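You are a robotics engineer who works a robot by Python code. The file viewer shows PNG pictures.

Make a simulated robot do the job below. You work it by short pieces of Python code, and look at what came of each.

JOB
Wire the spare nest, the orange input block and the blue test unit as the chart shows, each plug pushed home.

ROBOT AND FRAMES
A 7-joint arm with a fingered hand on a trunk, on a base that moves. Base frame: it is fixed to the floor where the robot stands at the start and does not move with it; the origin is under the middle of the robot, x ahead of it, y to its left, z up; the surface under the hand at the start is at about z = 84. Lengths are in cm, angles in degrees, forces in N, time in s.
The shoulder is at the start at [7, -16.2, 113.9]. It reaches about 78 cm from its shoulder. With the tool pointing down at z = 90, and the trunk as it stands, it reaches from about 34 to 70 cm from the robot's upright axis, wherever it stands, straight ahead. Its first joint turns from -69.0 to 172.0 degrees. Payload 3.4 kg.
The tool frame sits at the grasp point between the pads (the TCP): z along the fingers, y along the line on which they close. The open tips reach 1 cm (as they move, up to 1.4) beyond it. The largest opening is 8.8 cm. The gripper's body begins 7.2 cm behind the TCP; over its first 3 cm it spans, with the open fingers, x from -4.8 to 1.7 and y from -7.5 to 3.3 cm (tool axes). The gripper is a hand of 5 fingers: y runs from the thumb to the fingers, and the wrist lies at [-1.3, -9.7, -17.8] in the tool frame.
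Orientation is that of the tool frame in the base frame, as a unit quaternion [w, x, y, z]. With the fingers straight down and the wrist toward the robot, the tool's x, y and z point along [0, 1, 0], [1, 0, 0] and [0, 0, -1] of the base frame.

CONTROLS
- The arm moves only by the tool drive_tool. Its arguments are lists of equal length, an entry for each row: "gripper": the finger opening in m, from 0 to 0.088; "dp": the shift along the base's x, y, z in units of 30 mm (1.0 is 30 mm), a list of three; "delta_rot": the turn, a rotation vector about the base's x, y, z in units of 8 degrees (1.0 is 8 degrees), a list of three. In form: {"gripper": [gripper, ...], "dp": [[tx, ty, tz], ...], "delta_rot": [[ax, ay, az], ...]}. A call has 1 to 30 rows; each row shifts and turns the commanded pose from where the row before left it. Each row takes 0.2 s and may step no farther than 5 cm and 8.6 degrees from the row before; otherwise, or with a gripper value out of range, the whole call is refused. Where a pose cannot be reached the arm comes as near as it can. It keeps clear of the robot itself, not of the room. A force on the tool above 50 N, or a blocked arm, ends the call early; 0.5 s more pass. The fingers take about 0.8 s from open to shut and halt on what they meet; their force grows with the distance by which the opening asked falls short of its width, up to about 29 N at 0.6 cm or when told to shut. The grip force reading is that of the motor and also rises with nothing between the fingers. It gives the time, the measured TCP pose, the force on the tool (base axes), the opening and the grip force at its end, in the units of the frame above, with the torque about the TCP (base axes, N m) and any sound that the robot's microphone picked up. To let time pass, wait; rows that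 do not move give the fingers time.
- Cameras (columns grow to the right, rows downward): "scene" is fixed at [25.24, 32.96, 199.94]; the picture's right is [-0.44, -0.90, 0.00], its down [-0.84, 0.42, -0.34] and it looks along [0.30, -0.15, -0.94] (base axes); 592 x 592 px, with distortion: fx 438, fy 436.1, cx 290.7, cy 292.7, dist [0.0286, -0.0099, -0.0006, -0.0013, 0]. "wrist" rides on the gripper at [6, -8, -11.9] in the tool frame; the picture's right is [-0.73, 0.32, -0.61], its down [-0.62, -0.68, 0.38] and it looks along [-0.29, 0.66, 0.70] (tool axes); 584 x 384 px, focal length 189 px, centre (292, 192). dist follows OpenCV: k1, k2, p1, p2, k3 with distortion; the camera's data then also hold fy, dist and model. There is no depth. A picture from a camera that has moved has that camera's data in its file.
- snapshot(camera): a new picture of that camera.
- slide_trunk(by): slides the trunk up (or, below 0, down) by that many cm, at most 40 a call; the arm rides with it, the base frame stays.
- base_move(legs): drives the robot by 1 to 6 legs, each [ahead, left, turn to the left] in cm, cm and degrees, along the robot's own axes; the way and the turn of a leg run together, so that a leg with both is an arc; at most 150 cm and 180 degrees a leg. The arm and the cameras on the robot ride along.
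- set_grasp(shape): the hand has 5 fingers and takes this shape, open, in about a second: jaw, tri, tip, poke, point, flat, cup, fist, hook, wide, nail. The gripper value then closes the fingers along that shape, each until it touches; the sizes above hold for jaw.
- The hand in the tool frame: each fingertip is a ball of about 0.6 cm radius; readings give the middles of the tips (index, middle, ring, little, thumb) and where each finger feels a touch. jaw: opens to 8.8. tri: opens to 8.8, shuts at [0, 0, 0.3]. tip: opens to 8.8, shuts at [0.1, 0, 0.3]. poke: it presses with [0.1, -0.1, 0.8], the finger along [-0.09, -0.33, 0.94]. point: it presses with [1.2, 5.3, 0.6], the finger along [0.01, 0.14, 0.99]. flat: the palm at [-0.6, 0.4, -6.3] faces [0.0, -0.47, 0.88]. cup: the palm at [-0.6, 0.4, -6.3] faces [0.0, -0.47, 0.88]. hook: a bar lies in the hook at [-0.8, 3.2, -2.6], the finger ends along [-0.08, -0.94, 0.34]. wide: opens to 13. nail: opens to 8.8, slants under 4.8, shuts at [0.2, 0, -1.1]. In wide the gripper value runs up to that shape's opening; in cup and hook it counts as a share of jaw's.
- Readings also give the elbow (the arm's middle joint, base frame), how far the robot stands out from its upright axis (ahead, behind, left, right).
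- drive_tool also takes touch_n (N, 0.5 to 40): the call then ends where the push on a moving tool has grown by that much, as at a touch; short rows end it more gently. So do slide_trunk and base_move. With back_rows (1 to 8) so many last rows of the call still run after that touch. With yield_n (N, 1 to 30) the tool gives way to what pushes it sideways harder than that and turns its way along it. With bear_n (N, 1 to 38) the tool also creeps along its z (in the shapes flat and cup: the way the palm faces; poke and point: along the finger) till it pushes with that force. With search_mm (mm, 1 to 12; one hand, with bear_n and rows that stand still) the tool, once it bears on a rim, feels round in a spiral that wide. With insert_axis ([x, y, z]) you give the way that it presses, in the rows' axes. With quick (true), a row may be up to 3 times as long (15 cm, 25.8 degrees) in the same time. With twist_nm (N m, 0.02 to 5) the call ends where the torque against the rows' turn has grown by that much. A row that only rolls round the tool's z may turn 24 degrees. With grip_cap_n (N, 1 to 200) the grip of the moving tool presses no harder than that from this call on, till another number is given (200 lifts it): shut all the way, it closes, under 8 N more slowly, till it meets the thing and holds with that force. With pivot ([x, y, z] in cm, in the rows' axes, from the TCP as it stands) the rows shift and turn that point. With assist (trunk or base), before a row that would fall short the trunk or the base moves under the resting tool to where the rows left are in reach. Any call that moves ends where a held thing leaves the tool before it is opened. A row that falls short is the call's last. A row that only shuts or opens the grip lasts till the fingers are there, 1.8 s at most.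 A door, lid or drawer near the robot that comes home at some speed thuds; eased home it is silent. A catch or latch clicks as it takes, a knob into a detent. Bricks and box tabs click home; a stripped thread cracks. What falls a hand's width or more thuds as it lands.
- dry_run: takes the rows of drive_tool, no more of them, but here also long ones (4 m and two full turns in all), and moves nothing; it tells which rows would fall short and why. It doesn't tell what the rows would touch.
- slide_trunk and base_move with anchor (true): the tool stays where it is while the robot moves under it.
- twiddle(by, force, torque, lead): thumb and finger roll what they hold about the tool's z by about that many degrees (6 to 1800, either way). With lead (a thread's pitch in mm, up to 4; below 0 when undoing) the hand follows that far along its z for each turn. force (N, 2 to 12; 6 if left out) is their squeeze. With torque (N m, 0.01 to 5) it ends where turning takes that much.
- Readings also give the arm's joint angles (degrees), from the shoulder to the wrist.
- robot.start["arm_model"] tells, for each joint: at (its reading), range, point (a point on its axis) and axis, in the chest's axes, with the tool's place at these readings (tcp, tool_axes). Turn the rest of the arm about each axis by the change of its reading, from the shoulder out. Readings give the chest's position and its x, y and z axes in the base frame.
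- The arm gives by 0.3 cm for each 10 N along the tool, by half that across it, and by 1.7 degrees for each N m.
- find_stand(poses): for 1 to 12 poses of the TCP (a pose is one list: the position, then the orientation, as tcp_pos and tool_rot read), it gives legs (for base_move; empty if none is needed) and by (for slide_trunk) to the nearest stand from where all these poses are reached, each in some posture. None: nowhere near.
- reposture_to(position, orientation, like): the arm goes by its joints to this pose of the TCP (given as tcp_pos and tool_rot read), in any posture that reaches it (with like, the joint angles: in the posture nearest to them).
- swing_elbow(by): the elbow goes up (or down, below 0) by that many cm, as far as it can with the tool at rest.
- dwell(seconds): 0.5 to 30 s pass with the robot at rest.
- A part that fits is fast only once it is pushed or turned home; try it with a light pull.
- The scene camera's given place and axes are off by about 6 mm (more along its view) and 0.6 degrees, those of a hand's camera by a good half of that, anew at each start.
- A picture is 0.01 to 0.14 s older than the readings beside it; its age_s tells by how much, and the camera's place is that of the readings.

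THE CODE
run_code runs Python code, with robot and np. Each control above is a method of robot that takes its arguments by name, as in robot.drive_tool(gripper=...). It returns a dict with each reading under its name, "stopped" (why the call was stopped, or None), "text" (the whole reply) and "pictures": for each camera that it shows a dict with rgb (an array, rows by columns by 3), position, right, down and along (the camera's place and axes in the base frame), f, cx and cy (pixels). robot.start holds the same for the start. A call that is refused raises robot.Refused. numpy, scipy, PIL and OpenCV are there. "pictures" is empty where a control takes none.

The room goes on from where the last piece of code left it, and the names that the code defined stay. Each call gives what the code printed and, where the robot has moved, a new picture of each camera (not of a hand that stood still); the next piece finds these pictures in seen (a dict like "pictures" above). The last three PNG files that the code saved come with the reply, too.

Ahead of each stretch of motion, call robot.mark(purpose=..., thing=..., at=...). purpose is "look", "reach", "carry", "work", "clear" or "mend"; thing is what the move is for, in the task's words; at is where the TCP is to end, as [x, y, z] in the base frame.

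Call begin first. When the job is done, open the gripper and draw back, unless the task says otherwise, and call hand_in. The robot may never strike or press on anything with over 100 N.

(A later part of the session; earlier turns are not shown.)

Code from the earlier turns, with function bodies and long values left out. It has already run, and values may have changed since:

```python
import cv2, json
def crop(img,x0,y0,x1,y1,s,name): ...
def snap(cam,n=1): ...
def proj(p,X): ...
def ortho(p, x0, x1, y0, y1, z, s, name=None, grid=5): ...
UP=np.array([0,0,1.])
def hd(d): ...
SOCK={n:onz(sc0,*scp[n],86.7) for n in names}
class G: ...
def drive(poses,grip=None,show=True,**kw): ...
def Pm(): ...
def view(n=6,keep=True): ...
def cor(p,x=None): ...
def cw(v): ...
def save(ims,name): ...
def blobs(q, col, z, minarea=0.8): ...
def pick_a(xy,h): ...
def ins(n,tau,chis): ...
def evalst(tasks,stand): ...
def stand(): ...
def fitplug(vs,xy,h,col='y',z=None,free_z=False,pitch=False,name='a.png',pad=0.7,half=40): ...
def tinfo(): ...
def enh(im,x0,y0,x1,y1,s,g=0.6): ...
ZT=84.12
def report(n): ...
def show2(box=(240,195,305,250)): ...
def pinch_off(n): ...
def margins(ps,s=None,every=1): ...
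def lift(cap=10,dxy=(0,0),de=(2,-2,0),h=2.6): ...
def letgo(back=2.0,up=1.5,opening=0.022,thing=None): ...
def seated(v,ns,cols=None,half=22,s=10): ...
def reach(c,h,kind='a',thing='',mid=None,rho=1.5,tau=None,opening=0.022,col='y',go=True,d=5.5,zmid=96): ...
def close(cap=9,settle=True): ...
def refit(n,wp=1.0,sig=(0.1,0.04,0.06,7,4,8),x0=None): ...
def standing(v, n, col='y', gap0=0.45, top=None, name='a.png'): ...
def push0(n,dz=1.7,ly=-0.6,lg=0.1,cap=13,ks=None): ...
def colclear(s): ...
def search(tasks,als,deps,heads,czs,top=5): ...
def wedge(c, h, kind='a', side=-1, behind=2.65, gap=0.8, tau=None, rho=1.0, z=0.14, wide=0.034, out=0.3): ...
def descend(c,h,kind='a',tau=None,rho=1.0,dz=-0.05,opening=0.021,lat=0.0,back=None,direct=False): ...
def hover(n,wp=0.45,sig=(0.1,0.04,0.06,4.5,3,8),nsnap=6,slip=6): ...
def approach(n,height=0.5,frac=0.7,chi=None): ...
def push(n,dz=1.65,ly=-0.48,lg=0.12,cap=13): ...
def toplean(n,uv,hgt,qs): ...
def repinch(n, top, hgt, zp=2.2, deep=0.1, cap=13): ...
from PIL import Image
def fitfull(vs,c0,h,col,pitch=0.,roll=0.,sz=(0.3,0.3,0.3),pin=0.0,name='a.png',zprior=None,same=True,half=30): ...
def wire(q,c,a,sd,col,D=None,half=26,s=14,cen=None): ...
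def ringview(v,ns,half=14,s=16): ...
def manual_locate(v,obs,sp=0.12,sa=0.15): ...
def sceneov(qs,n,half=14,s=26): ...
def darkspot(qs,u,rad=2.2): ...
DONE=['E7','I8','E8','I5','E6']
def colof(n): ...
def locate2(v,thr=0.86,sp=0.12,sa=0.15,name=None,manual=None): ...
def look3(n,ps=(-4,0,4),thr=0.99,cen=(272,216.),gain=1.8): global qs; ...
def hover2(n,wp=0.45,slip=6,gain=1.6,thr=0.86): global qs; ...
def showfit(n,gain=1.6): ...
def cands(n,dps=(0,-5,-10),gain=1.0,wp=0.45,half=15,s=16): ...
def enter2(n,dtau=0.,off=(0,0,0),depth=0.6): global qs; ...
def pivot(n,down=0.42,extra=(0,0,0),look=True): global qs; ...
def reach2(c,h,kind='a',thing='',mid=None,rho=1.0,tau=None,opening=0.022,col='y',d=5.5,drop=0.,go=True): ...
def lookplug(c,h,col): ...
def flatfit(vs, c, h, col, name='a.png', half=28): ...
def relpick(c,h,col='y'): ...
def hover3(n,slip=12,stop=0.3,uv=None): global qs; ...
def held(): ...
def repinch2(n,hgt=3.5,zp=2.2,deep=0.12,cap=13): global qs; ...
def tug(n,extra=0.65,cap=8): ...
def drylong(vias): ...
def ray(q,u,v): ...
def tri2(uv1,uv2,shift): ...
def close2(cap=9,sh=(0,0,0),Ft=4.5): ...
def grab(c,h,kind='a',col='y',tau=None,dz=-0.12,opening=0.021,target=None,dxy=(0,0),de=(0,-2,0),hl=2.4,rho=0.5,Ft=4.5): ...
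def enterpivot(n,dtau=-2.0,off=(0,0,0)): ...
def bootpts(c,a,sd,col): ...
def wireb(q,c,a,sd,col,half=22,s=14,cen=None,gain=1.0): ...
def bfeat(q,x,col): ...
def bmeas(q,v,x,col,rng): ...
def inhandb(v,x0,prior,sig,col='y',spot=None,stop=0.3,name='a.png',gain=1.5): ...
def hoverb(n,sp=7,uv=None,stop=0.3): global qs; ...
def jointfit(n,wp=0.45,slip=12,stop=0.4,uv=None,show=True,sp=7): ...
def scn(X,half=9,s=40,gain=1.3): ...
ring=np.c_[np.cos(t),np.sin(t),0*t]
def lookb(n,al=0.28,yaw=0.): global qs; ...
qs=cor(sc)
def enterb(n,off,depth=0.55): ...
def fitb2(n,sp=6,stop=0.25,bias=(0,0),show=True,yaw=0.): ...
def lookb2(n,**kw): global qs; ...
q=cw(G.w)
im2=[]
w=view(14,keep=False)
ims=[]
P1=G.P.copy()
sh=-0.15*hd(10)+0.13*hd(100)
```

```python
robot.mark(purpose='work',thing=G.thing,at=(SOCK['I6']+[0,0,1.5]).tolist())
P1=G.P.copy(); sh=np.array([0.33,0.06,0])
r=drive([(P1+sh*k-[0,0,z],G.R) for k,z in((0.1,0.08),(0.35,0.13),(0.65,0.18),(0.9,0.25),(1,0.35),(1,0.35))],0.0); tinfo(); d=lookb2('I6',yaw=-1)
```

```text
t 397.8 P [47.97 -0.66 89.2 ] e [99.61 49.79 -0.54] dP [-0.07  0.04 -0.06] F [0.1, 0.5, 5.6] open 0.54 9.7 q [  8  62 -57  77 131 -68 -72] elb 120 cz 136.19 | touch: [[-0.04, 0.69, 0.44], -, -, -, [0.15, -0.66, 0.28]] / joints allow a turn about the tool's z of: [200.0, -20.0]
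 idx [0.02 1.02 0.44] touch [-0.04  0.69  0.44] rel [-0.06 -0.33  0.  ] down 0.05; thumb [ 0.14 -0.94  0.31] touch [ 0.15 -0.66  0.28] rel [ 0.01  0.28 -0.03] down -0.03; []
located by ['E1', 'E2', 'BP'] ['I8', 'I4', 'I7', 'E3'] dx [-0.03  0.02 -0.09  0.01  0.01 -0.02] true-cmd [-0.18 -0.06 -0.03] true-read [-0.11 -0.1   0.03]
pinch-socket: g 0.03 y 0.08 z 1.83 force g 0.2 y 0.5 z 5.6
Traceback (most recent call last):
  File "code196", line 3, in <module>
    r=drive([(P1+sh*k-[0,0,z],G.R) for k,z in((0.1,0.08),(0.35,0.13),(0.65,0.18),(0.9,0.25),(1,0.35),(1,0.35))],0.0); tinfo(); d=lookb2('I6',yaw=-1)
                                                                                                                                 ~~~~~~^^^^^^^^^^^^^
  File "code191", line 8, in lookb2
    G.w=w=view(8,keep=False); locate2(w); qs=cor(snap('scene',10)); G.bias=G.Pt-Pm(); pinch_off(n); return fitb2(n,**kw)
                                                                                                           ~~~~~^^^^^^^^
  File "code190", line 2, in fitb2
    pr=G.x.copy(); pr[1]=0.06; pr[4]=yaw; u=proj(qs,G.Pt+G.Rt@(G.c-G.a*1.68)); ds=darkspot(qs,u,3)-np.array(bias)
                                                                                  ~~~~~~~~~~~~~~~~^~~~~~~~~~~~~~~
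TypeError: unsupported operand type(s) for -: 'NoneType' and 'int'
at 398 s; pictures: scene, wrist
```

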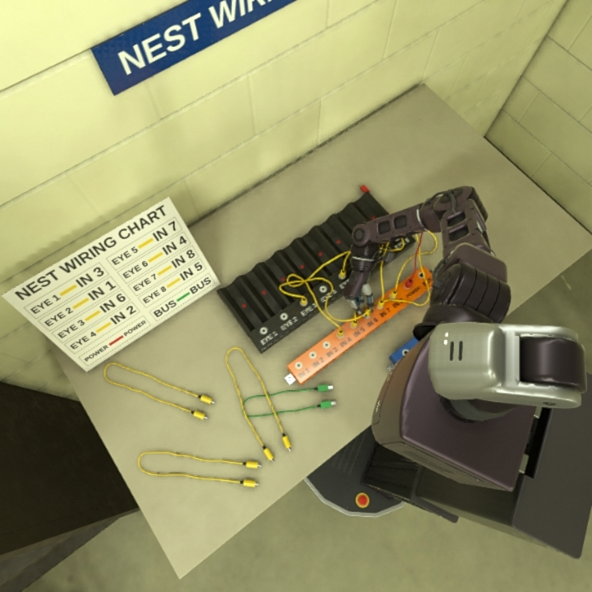

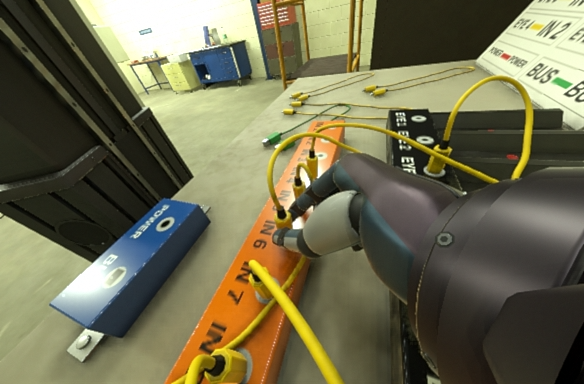

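```python
pr=G.x.copy(); pr[3]=139; pr[1]=0.07; pr[4]=0; G.x,G.c,G.a,G.side,im=inhandb(G.w,pr,pr,(0.3,0.03,0.12,6,1.5,8),gain=1.1); top=G.Pt+G.Rt@(G.c-G.a*1.325)-SOCK['I6']; print('top',top); d=report('I6')
if d[2]<-0.3 and np.linalg.norm(top[:2])<0.3:
    r=push0('I6',dz=0.85,ly=float(np.clip(-top@hd(100)*0.6,-0.15,0.1)),lg=float(np.clip(0.1-top@hd(10)*0.6,0,0.25)),cap=13,ks=[(0.08,0.15),(0.3,0.4),(0.55,0.65),(0.8,0.85),(1,1),(1,1),(1,1)]); print(G.snap)
```

```text
in hand (b) [  0.01   0.07  -0.06 137.2    0.54  20.97] sd [0.07 0.03 0.02 1.25 1.42] cost 6.4 [22, 17, 8] spot res [0. 0.]
top [0.01 0.13 3.15]
tip-socket [-0.17  0.16 -0.53] lean [-2.72  0.54] camera z 101.4
t 399.6 P [48.09 -0.6  88.58] e [99.62 49.92 -0.81] dP [-0.04  0.16  0.17] F [-1.7, 1.9, 10.6] open 0.53 13.0 q [  8  61 -57  75 131 -69 -73] elb 119 cz 136.13 | mean force: [-1.34, 1.78, 12.45] / touch: [[0.14, 0.79, 0.42], -, -, -, [0.27, -0.66, 0.21]] / joints allow a turn about the tool's z of: [200.0, -20.0]
 idx [0.07 1.05 0.49] touch [0.14 0.79 0.42] rel [ 0.07 -0.26 -0.07] down -0.09; thumb [ 0.29 -0.93  0.17] touch [ 0.27 -0.66  0.21] rel [-0.02  0.27  0.04] down 0.04; []
pinch-socket: g 0.13 y 0.14 z 1.32 force g -1.0 y 2.0 z 12.4
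False
at 400 s; pictures: scene, wrist, a.png
```

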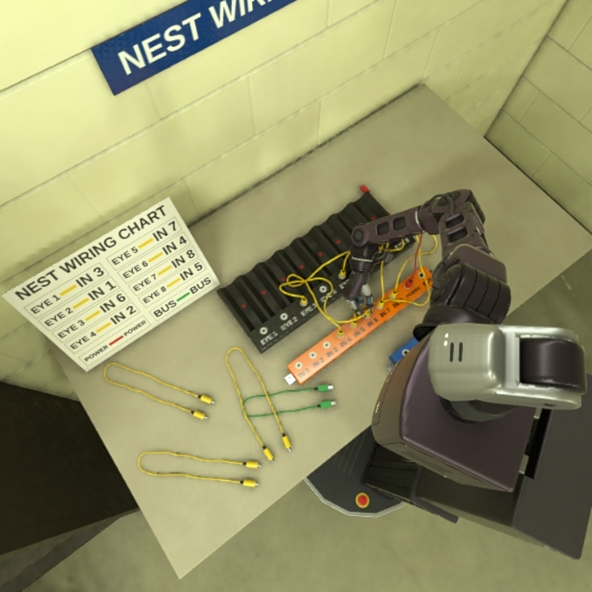

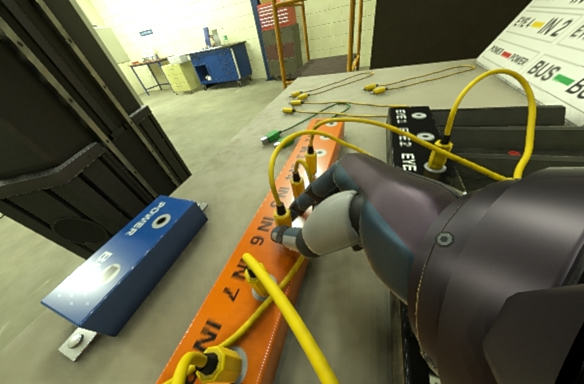

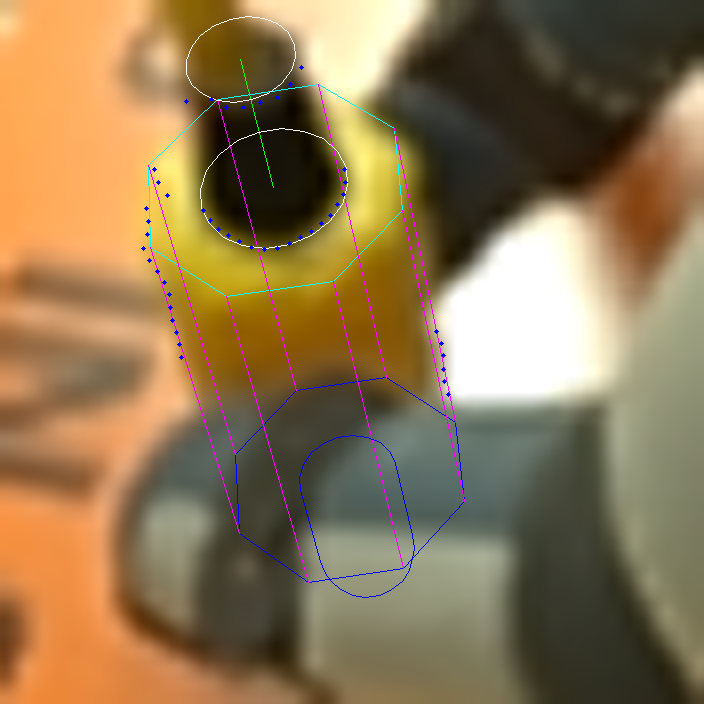

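```python
import inspect
print(G.r['text'])
G.w=G.w2=w=view(6,keep=False); locate2(w); qs=cor(snap('scene',6)); G.bias=G.Pt-Pm(); pinch_off('I6'); tinfo()
print(G.x,G.x0)
a=G.Rt.T@(-UP); print('upright pitch,yaw',np.degrees(np.arctan2(a[2],a[0])),np.degrees(np.arcsin(a[1])))
x,c,a_,sd,im=inhandb(w,G.x,G.x,(0.4,0.06,0.15,6,5,8),name=None)
C=G.Pt+G.Rt@c-SOCK['I6']; A=G.Rt@a_; print('centre',C,'lean',np.degrees(A[:2]),'top',C-A*1.325,'bottom',C+A*1.325)
save([im,sceneov(qs,'I6')[12:716,12:716]],'a.png')
save([enh(w['rgb'],0,0,584,384,2,0.8)],'b.png')
crop(qs['rgb'],100,60,520,480,3,'c.png')
```

```text
t: 399.6
tcp_pos: [48.09, -0.6, 88.58]
tool_rot: [-0.421, -0.079, 0.903, -0.029]
wrist_force: [-1.7, 1.9, 10.6]
mean force: [-1.34, 1.78, 12.45]
torque: [0.06, 0.05, 0.01]
opening: 0.53
finger_force: 13.0
shape: tip
fingertips: [[0.07, 1.05, 0.49], [-0.65, -0.22, -4.92], [-2.03, -0.43, -5.51], [-3.06, -0.48, -5.86], [0.29, -0.93, 0.17]]
touch: [[0.14, 0.79, 0.42], -, -, -, [0.27, -0.66, 0.21]]
joint angles: [8.4, 60.9, -57.2, 74.7, 130.9, -69.1, -72.6]
elbow: [51.85, -19.14, 119.39]
joints allow a turn about the tool's z of: [200.0, -20.0]
trunk travel left (down, up): [-84.8, 9.2]
robot x, y, heading: [17.38, 7.17, 37.8]
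stands out: [33.0, 26.1, 26.1, 49.0]
chest position: [17.37, 7.03, 136.13]
chest axes: [[0.7875, 0.6163, 0.0005], [-0.6163, 0.7875, 0.0011], [0.0002, -0.0012, 1.0]]
located by ['E1', 'E2', 'BP'] ['I8', 'I5', 'I4', 'I7', 'E3'] dx [-0.07  0.02 -0.07 -0.02 -0.04 -0.07] true-cmd [-0.19  0.05  0.24] true-read [-0.14 -0.11  0.07]
pinch-socket: g 0.10 y 0.13 z 1.36 force g -1.0 y 2.0 z 12.4
 idx [0.07 1.05 0.49] touch [0.14 0.79 0.42] rel [ 0.07 -0.26 -0.07] down -0.09; thumb [ 0.29 -0.93  0.17] touch [ 0.27 -0.66  0.21] rel [-0.02  0.27  0.04] down 0.04; []
[  0.01   0.07  -0.06 137.2    0.54  20.97] [  0.04   0.08  -0.1  134.03  -0.2   21.1 ]
upright pitch,yaw 139.88954582267286 -0.70608878630631
in hand (b) [ -0.42   0.11  -0.09 132.98   3.21  23.05] sd [0.16 0.05 0.04 1.22 2.14] cost 5.5 [24, 17, 7] spot res [0. 0.]
centre [0.02 0.22 1.79] lean [-7.44  2.71] top [0.19 0.15 3.1 ] bottom [-0.15  0.28  0.48]
at 400 s; pictures: a.png, b.png, c.png
```

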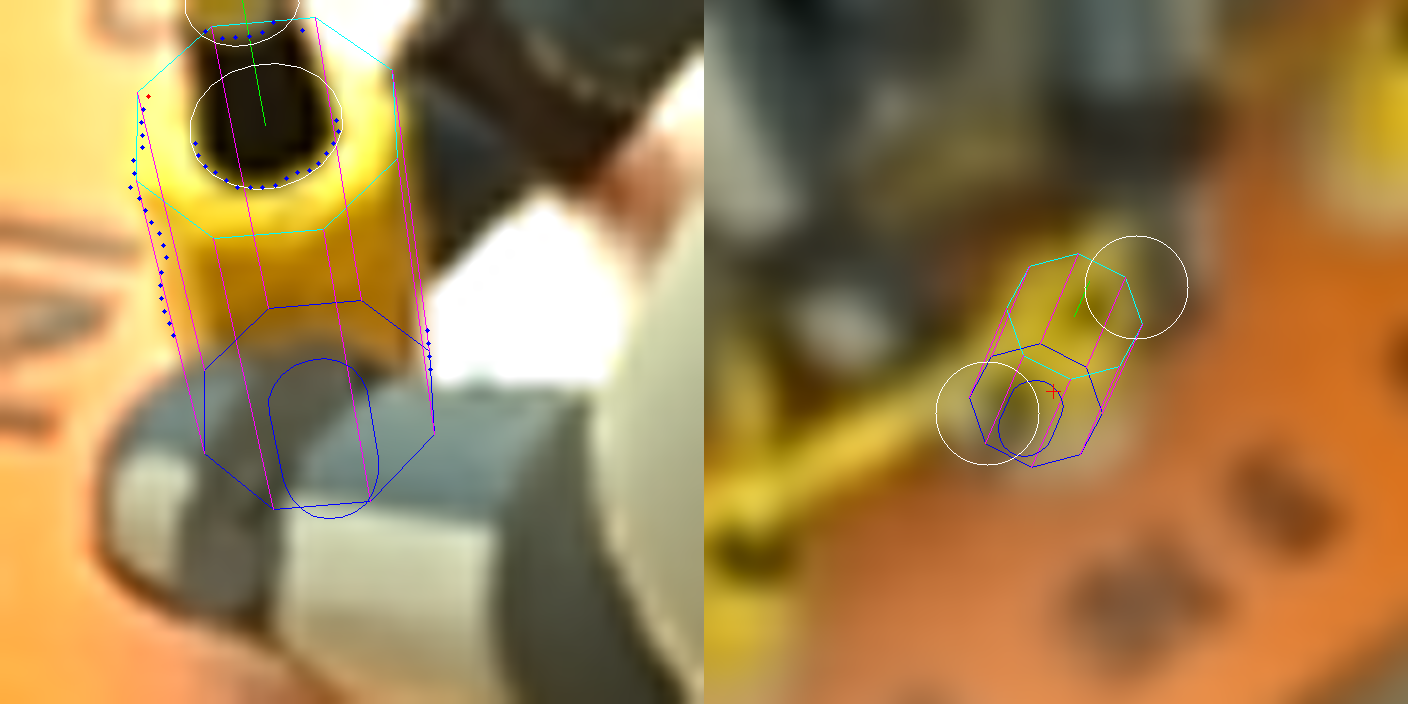

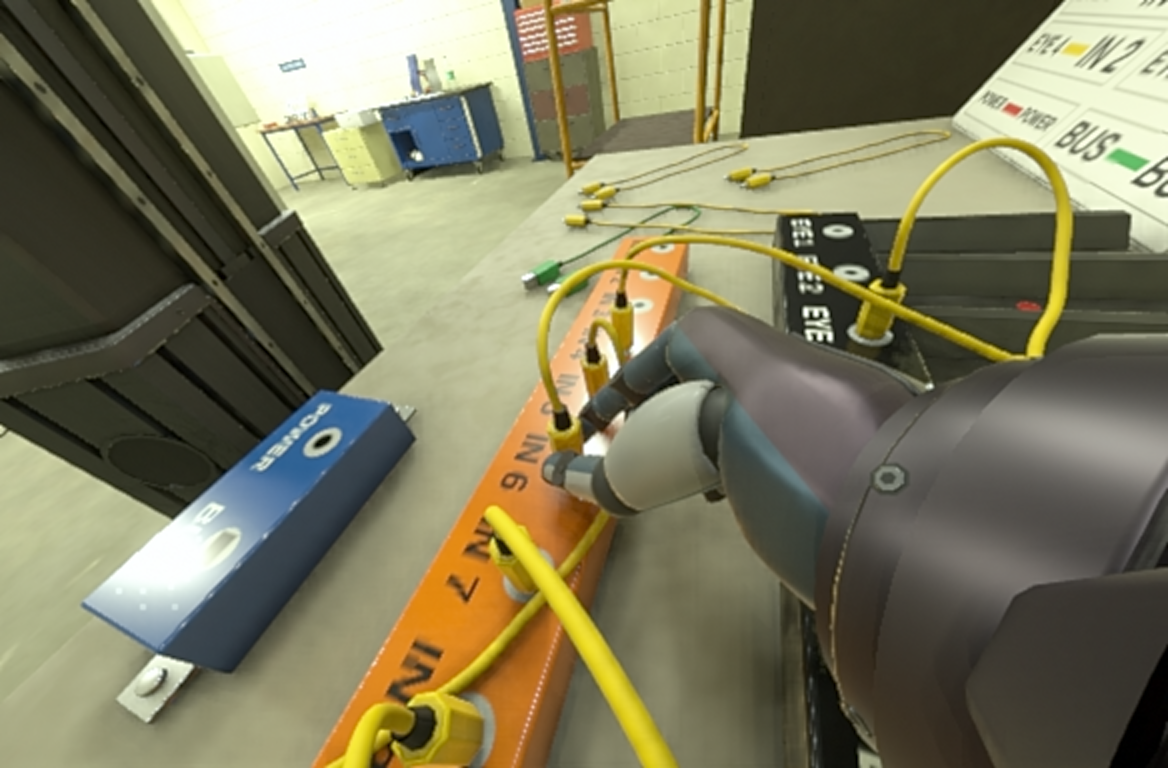

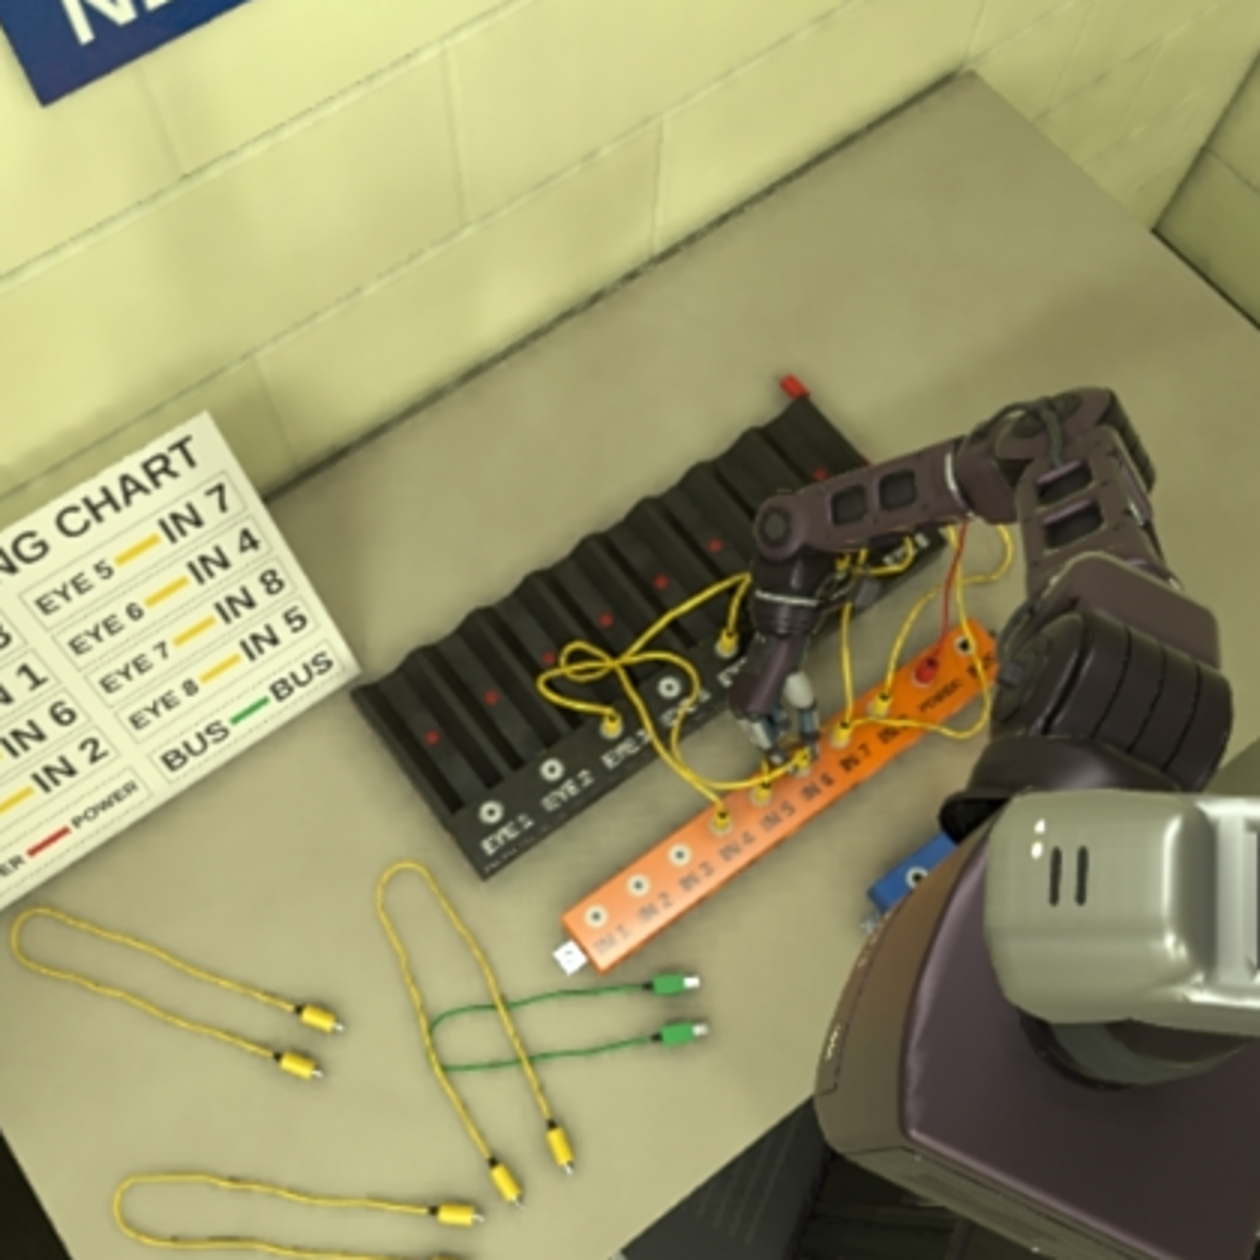

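```python
robot.mark(purpose='work',thing='yellow lead plug into IN 6',at=(G.P-[0,0,0.5]).tolist())
r=push0('I6',dz=0.5,ly=-0.08,lg=-0.13,cap=17,ks=[(0.0,0.3),(0.25,0.6),(0.6,0.9),(0.9,1),(1,1),(1,1)])
print(G.snap)
G.w=w=view(6,keep=False); locate2(w); qs=cor(snap('scene',6)); G.bias=G.Pt-Pm(); pinch_off('I6')
x,c,a_,sd,im=inhandb(w,x,x,(0.4,0.06,0.15,6,5,8),name=None)
C=G.Pt+G.Rt@c-SOCK['I6']; A=G.Rt@a_; print('centre',C,'lean',np.degrees(A[:2]),'top',C-A*1.325,'bottom',C+A*1.325)
save([im,sceneov(qs,'I6')[12:716,12:716]],'a.png')
```

```text
t 400.9 P [47.99 -0.55 88.45] e [99.62 49.92 -0.81] dP [-0.03  0.31  0.54] F [0.4, 1.5, 15.6] open 0.46 16.7 q [  8  60 -57  74 131 -70 -73] elb 119 cz 136.14 | touch: [[0.04, 0.78, 0.39], -, -, -, [0.35, -0.59, 0.34]] / joints allow a turn about the tool's z of: [200.0, -10.0] / heard: snap
 idx [0.07 1.05 0.49] touch [0.04 0.78 0.39] rel [-0.03 -0.27 -0.1 ] down -0.04; thumb [ 0.36 -0.9   0.28] touch [ 0.35 -0.59  0.34] rel [-0.01  0.31  0.06] down 0.04; []
pinch-socket: g -0.06 y 0.21 z 1.22 force g 0.6 y 1.4 z 15.6
True
located by ['E1', 'E2', 'I1', 'BP'] ['I8', 'I5', 'I4', 'I7', 'E3'] dx [-0.11 -0.02 -0.    0.13 -0.    0.03] true-cmd [-0.13  0.15  0.4 ] true-read [-0.1  -0.17 -0.14]
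pinch-socket: g -0.02 y 0.15 z 1.01 force g 0.6 y 1.4 z 15.6
in hand (b) [ -0.57   0.13  -0.09 135.13   4.29  22.3 ] sd [0.16 0.05 0.04 1.18 2.03] cost 6.8 [25, 16, 8] spot res [0. 0.]
centre [-0.1   0.21  1.6 ] lean [-5.67  4.29] top [0.03 0.11 2.91] bottom [-0.23  0.31  0.28]
at 401 s; pictures: scene, wrist, a.png
```

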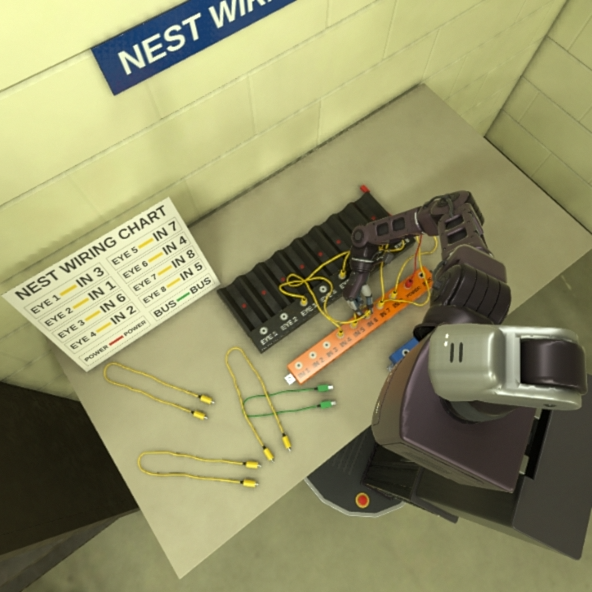

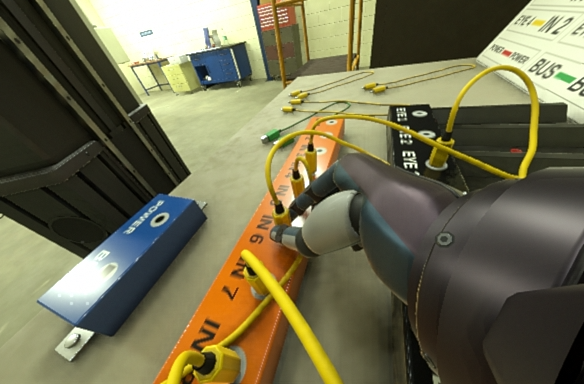

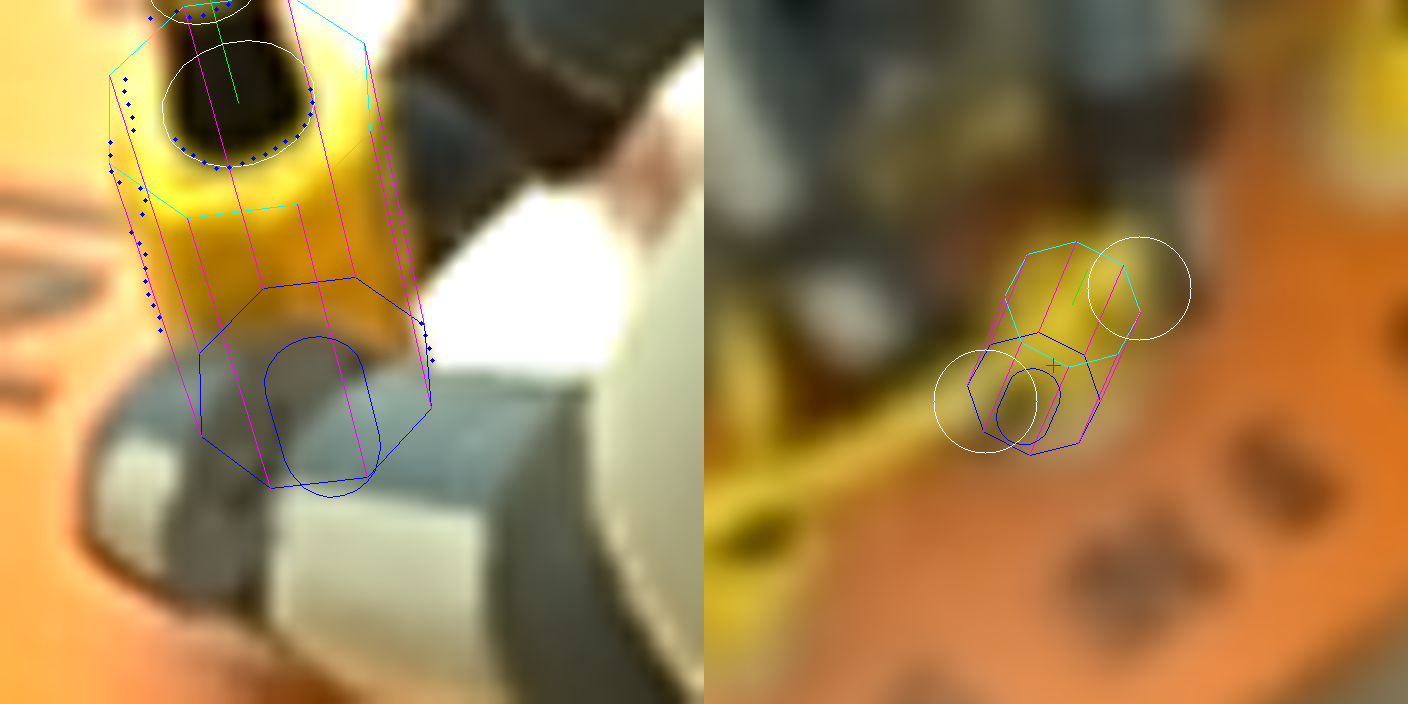

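```python
robot.mark(purpose='work',thing='yellow lead plug in IN 6 (light pull)',at=(Pm()+[0,0,0.3]).tolist())
r=tug('I6',extra=0.45)
G.w=w=view(6,keep=False); locate2(w); qs=cor(snap('scene',6)); G.bias=G.Pt-Pm(); pinch_off('I6'); tinfo()
x,c,a_,sd,im=inhandb(w,x,x,(0.4,0.06,0.15,6,5,8),name=None)
C=G.Pt+G.Rt@c-SOCK['I6']; A=G.Rt@a_; print('centre',C,'lean',np.degrees(A[:2]),'top',C-A*1.325,'bottom',C+A*1.325)
save([im,sceneov(qs,'I6')[12:716,12:716]],'a.png')
```

```text
t 402.2 P [48.   -0.66 88.79] e [99.66 49.7  -0.43] dP [ 0.    0.08 -0.11] F [-0.6, 0.4, -3.7] open 0.42 7.6 q [  8  62 -57  76 130 -68 -72] elb 120 cz 136.2 | mean force: [-0.34, 0.24, -3.18] / touch: [[0.05, 0.66, 0.45], -, -, -, [-0.02, -0.68, 0.36]] / joints allow a turn about the tool's z of: [200.0, -20.0]
pinch-socket: g 0.05 y -0.04 z 1.19 force g -0.3 y 0.3 z -3.2
located by ['E1', 'E2', 'BP'] ['I8', 'I5', 'I4', 'I7', 'E3'] dx [-0.07  0.01 -0.02  0.02  0.04  0.08] true-cmd [-0.19 -0.08 -0.16] true-read [-0.19 -0.15 -0.05]
pinch-socket: g -0.03 y -0.01 z 1.28 force g -0.3 y 0.3 z -3.2
 idx [0.07 1.05 0.49] touch [0.05 0.66 0.45] rel [-0.02 -0.39 -0.04] down -0.01; thumb [ 0.01 -1.05  0.35] touch [-0.02 -0.68  0.36] rel [-0.03  0.37  0.01] down 0.03; []
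in hand (b) [ -0.36   0.14  -0.07 134.     8.62  19.72] sd [0.17 0.05 0.04 1.11 1.53] cost 4.1 [29, 16, 7] spot res [0. 0.]
centre [-0.07  0.06  1.65] lean [-7.01  7.92] top [ 0.09 -0.12  2.96] bottom [-0.24  0.24  0.35]
at 402 s; pictures: scene, wrist, a.png
```

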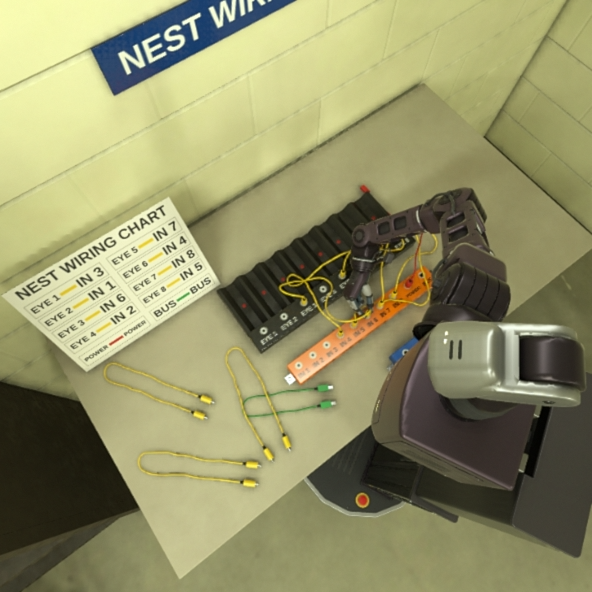

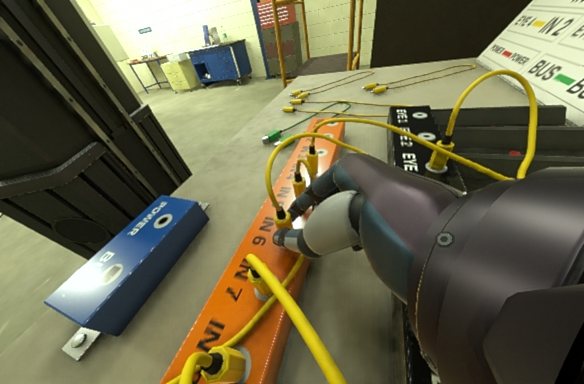

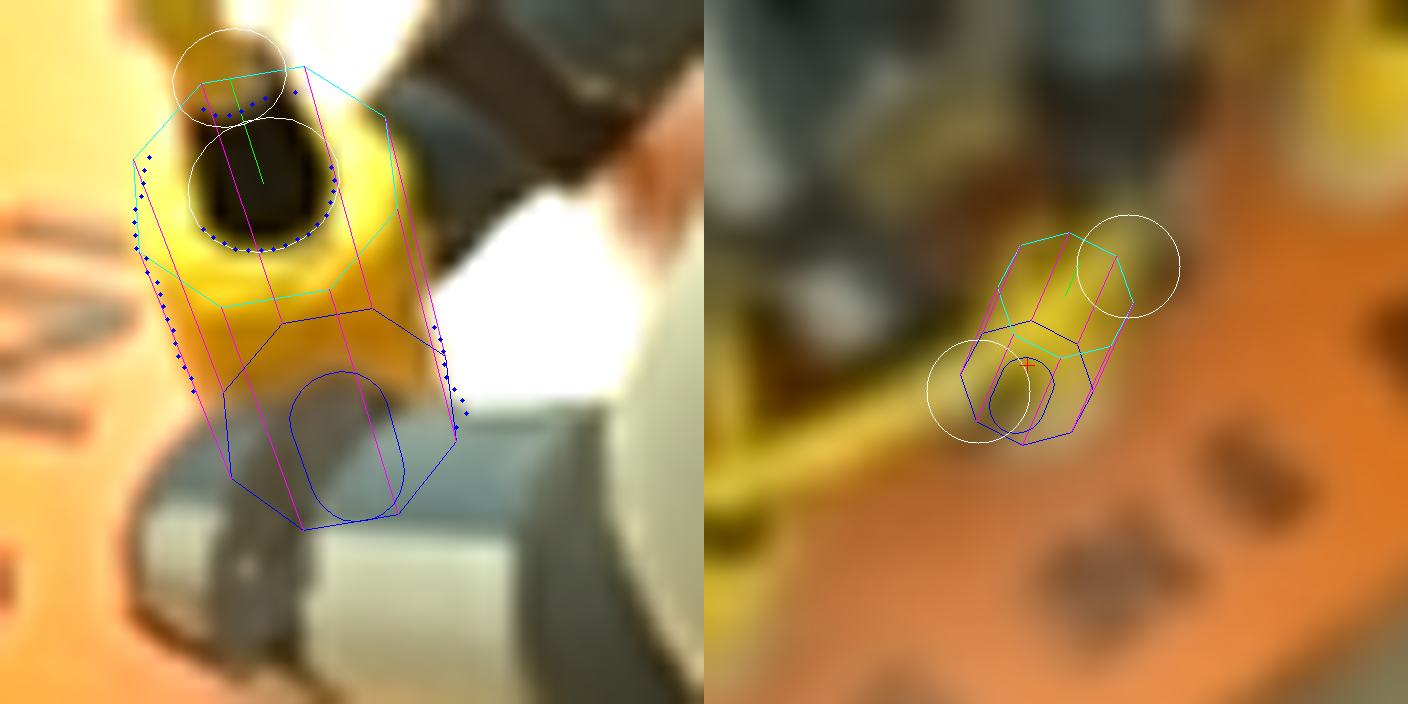

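```python
DONE.append('I6')
for b in blobs(qs,'y',84.8): 
    if b[0][1]>25: print(np.round(b[0],1),round(b[1]),b[2])
for b in blobs(qs,'g',84.8): print('g',np.round(b[0],1),round(b[1]),b[2])
ortho(qs,10,90,-35,80,85,10,'a.png')
PL={}
for k,(xy,h) in dict(L2a=((46.7,46.9),-137),L2b=((43.9,50),-137),L3a=((28.2,32.9),177),L3b=((27.7,38.1),-171),L1a=((27.3,42.9),-122),L1b=((23.7,45.2),-122)).items(): PL[k]=(np.array(xy),h)
T={k:pick_a(*v) for k,v in PL.items()}
T.update(E1=ins('E1',-57,[115,125]),E2=ins('E2',-57,[125]),E4=ins('E4',-57,[125]),I1=ins('I1',-57,[100,108]),I2=ins('I2',-57,[100,108]),I3=ins('I3',-57,[108]))
print(stand(),{k:int(v) for k,v in evalst(T,stand()).items()})
import time; t0=time.time()
sub=lambda ks:{k:T[k] for k in ks}
search(sub(['L3a','L3b','E4','I2']),[10,20,30,40,50],[3,8,14],[20,40,60,80],[136],top=6); print(time.time()-t0)
```

```text
[96.1 45.5] 101 4.5600000000000005
[91.7 69.8] -80 4.05
[90.6 44.6] 100 3.6399999999999997
[86.4 67.8] -80 3.3600000000000003
[85.5 43.7] 100 3.0100000000000002
[81.5 66.1] -79 3.07
[80.9 42.7] -80 2.43
[76.9 64.5] 101 2.66
[46.8 47. ] -137 3.3299999999999996
[43.9 50. ] -137 3.1
[28.2 32.9] 177 3.4
[27.7 38.2] -171 3.34
[27.2 42.8] -123 3.3
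[23.7 45.2] -124 3.21
g [35.9 18.6] -110 3.6399999999999997
g [31.9 19.9] -107 4.07
(17.54, 6.94, np.float64(38.03880316400615), 136.2) {'L2a': -62, 'L2b': -68, 'L3a': 43, 'L3b': 30, 'L1a': -33, 'L1b': -40, 'E1': 44, 'E2': 42, 'E4': 45, 'I1': 35, 'I2': 32, 'I3': 30}
[ 34.  10.  14.  40. 136.] [  8.    7.4  40.  136. ] {'L3a': 50, 'L3b': 36, 'E4': 38, 'I2': 34}
[ 31.  10.   8.  40. 136.] [ 13.9   8.5  40.  136. ] {'L3a': 49, 'L3b': 37, 'E4': 41, 'I2': 31}
[ 30.  10.  14.  60. 136.] [  8.    7.4  60.  136. ] {'L3a': 54, 'L3b': 48, 'E4': 29, 'I2': 32}
[ 26.  20.   8.  40. 136.] [ 12.1  18.3  40.  136. ] {'L3a': 47, 'L3b': 54, 'E4': 26, 'I2': 33}
[ 25.  20.   3.  20. 136.] [ 17.1  19.2  20.  136. ] {'L3a': 50, 'L3b': 37, 'E4': 24, 'I2': 31}
[ 24.  20.   8.  20. 136.] [ 12.1  18.3  20.  136. ] {'L3a': 49, 'L3b': 35, 'E4': 24, 'I2': 33}
0.6102077960968018
at 402 s; pictures: a.png
```

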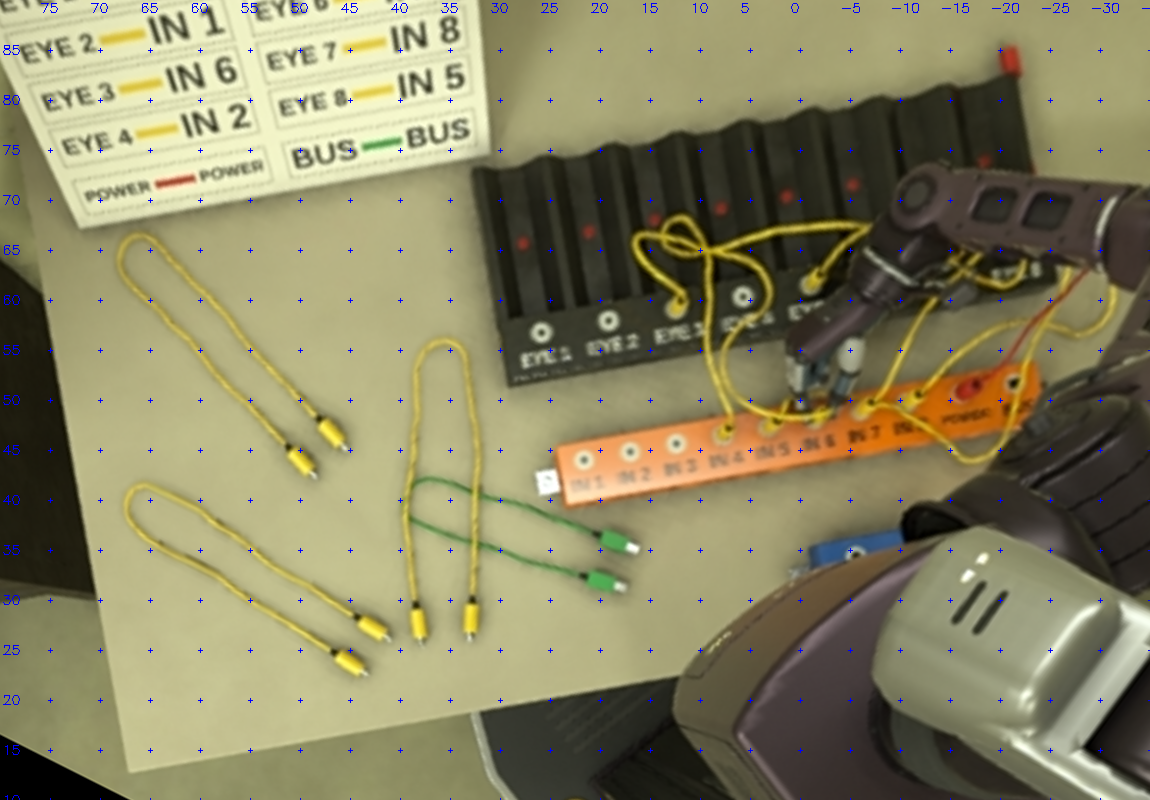

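```python
G.thing='yellow lead plug in IN 6'
letgo(2.2,1.8,0.022)
w=view(4); locate2(w); save(seated(w,['I4','I5','I6','I7'],half=18,s=9),'b.png'); save([enh(w['rgb'],0,0,584,384,2,0.8)],'c.png')
```

```text
t 404.3 P [49.67 -0.48 92.  ] e [99.77 49.44 -0.46] dP [ 0.02 -0.01 -0.12] F [0.2, 0.1, -0.4] open 2.33 0.1 q [  9  66 -55  81 131 -70 -68] elb 122 cz 136.2 | joints allow a turn about the tool's z of: [190.0, -10.0]
located by ['E1', 'E2', 'I1', 'BP'] ['I8', 'I4', 'I7'] dx [ 0.    0.05 -0.03 -0.04 -0.03  0.03] true-cmd [-0.08 -0.08 -0.09] true-read [-0.09 -0.07  0.03]
at 404 s; pictures: scene, wrist, b.png, c.png
```

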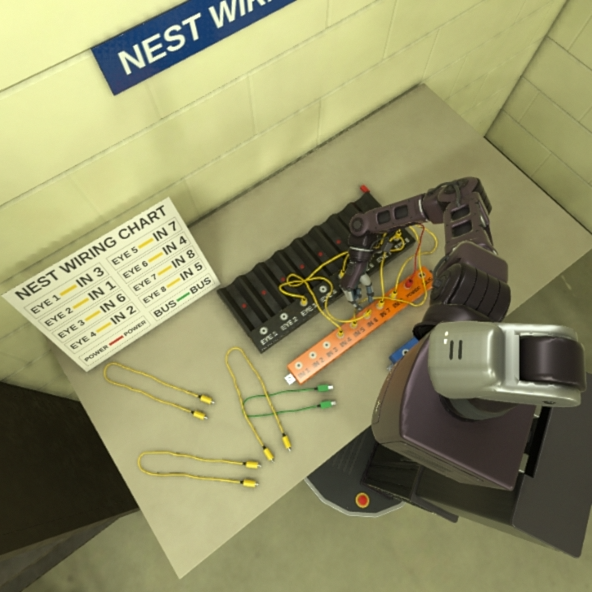

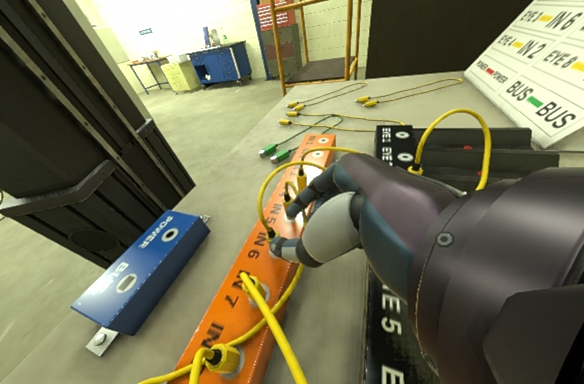

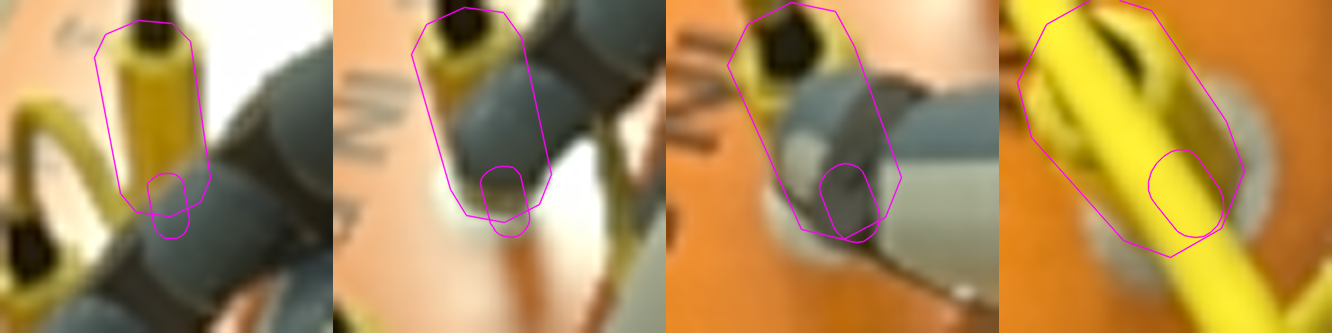

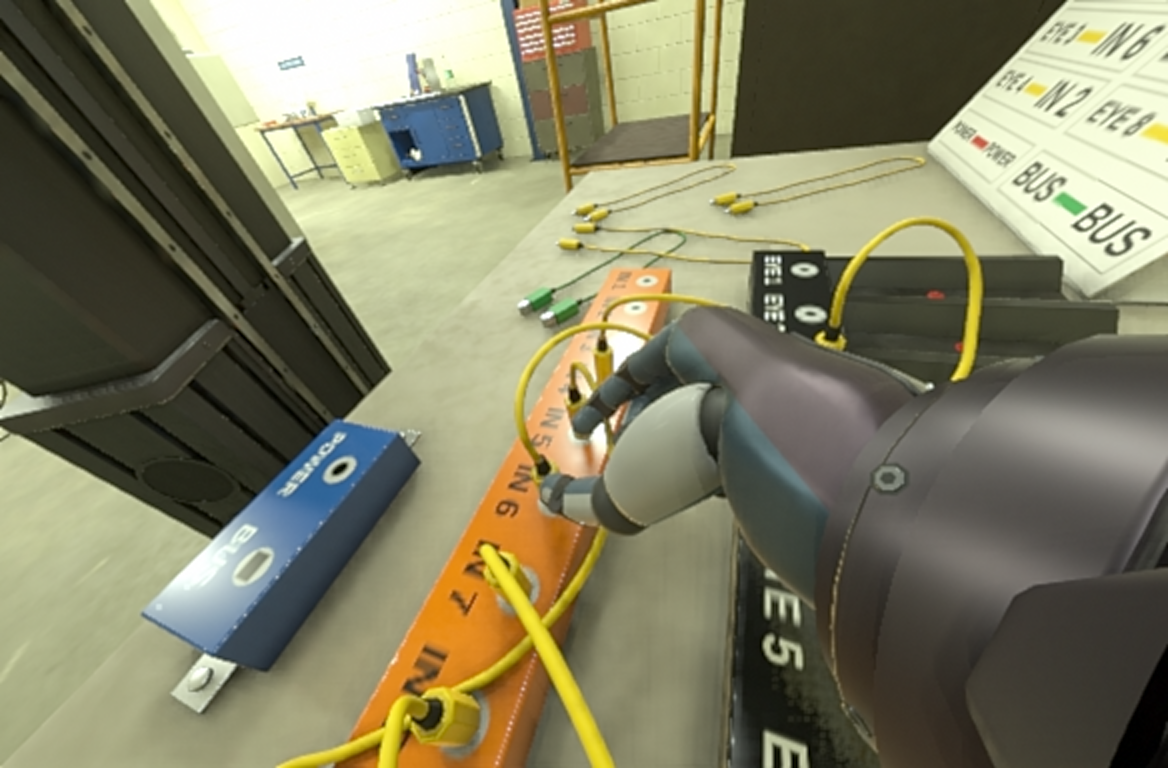

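```python
c,h=fitplug([qs],(28.2,32.9),177,'y',name=None); c=np.r_[c[:2],ZT+0.64]
o=reach2(c,h,'a','yellow lead for EYE 2 - IN 1',mid=lambda P0,e0,Pp,ep:[(P0+[0.8,0.3,5.5],e0+[-1,-1,0]),(np.array([47.5,8,102.]),e0+(ep-e0)*0.35),(np.array([38,25,98.]),e0+(ep-e0)*0.8)])
print(o)
```

```text
plug [28.05 32.88 84.76] heading 178.0 pitch 0.0 rms 0.42
[32.1  32.85 89.1 ] [88.03 41.    1.  ] [17. 20. 29. 29. 27. 29. 37. 49.]
16 rows: every row is in reach
t 407.8 P [31.82 32.92 89.18] e [88.23 41.56  1.16] dP [-0.28  0.07  0.08] F [0.3, -1.4, -0.3] open 2.34 0.0 q [ 23  24 -72  92  68 -35   7] elb 110 cz 136.27 | joints allow a turn about the tool's z of: [60.0, -80.0]
located by [] [] dx [0. 0. 0. 0. 0. 0.] true-cmd [-0.24  0.12 -0.01] true-read [ 0.04  0.05 -0.09]
plug [28.   33.1  84.76] heading 177.6 pitch -0.0 rms 0.43
flat plug [28.05 33.03 84.81] h 176.8 roll 15.8 cost 0.37
(array([28.05, 33.03, 84.76]), np.float64(176.7705236905325))
at 408 s; pictures: scene, wrist, a.png
```

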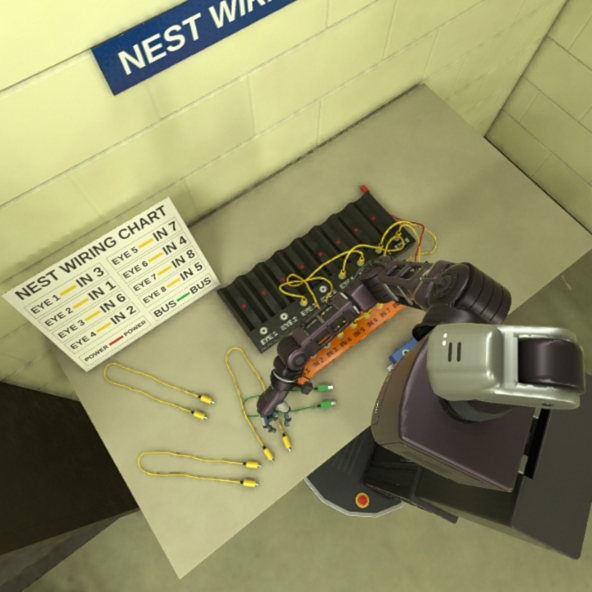

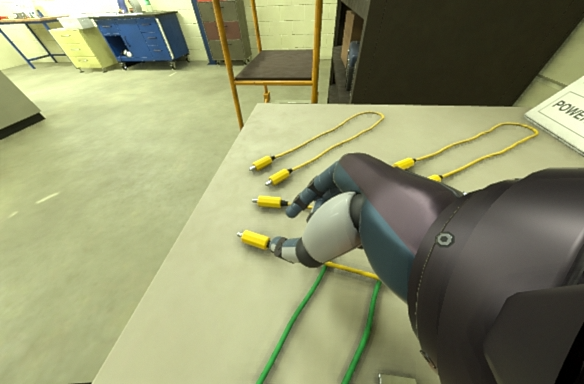

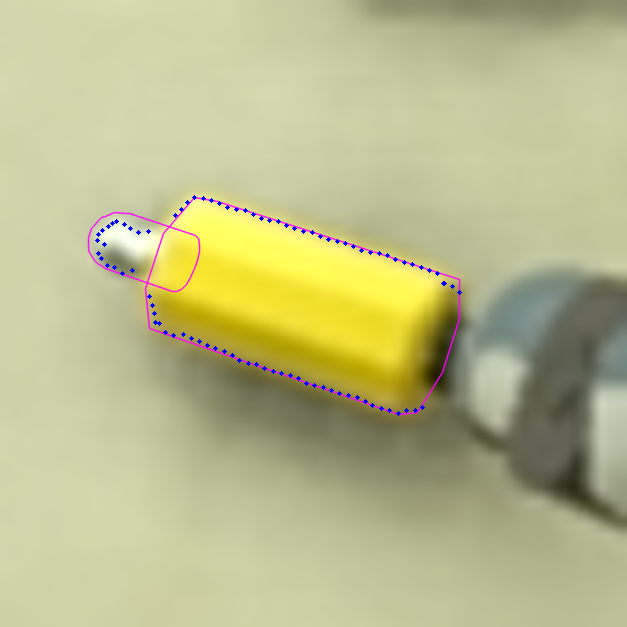

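```python
c,h=o
print(grab(c,h,target='E2',dxy=(0.5,-0.2)))
```

```text
target [28.5  33.04 84.83]
t 409.7 P [28.75 32.89 84.87] e [86.93 40.85  0.29] dP [ 0.01 -0.02  0.03] F [0.9, 0.3, 2.6] open 2.29 0.7 q [ 19  19 -75  84  66 -29   3] elb 108 cz 136.32 | touch: [[-0.37, 1.67, 0.92], -, -, -, [-0.35, -1.87, 0.96]] / joints allow a turn about the tool's z of: [70.0, 0.0]
 idx [0.08 1.56 0.34] touch [-0.37  1.67  0.92] rel [-0.45  0.11  0.58] down 0.73; thumb [ 0.11 -1.83  0.24] touch [-0.35 -1.87  0.96] rel [-0.46 -0.04  0.72] down 0.85; []
located by [] [] dx [0. 0. 0. 0. 0. 0.] true-cmd [-0.14  0.06  0.07] true-read [-0.16  0.08  0.04]
flat plug [28.04 33.02 84.78] h 177.0 roll 5.4 cost 0.25
mid [28.33 32.85 84.76] plug rel: along 0.30 y 0.15 z 0.00
t 410.9 P [28.66 33.11 84.89] e [86.93 40.85  0.29] dP [-0.09  0.05  0.12] F [-0.3, -0.3, 1.5] open 1.52 4.6 q [ 19  19 -75  84  66 -29   3] elb 108 cz 136.31 | mean force: [0.28, -0.35, 2.11] / touch: [[0.26, 0.59, 0.29], -, -, -, [0.0, -0.79, 0.34]] / joints allow a turn about the tool's z of: [70.0, 0.0]
 idx [0.24 1.01 0.29] touch [0.26 0.59 0.29] rel [ 0.02 -0.42  0.  ] down -0.02; thumb [ 0.16 -1.17  0.13] touch [ 0.   -0.79  0.34] rel [-0.16  0.38  0.21] down 0.27; []
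in hand [ 0.39  0.01  0.05 40.93 -2.28 10.19] sd [0.97 0.77] cost 0.12 n 64 tip [ 2.24 -0.14  2.04]
t 412.3 P [29.32 33.   87.24] e [87.   38.78  0.45] dP [0.07 0.14 0.07] F [0.1, 0.6, 0.0] open 1.22 4.8 q [ 18  21 -72  92  56 -34  12] elb 108 cz 136.31 | touch: [[0.17, 0.7, 0.27], -, -, -, [0.03, -0.77, 0.26]] / joints allow a turn about the tool's z of: [60.0, -10.0]
 idx [0.07 1.08 0.35] touch [0.17 0.7  0.27] rel [ 0.1  -0.38 -0.08] down -0.13; thumb [ 0.1  -1.24  0.18] touch [ 0.03 -0.77  0.26] rel [-0.07  0.47  0.08] down 0.11; []
in hand [ 0.43  0.04  0.06 41.54 -0.88 11.13] sd [1.79 1.22] cost 0.15 n 65 tip [ 2.13 -0.05  2.16]
True
at 412 s; pictures: scene, wrist, a.png
```

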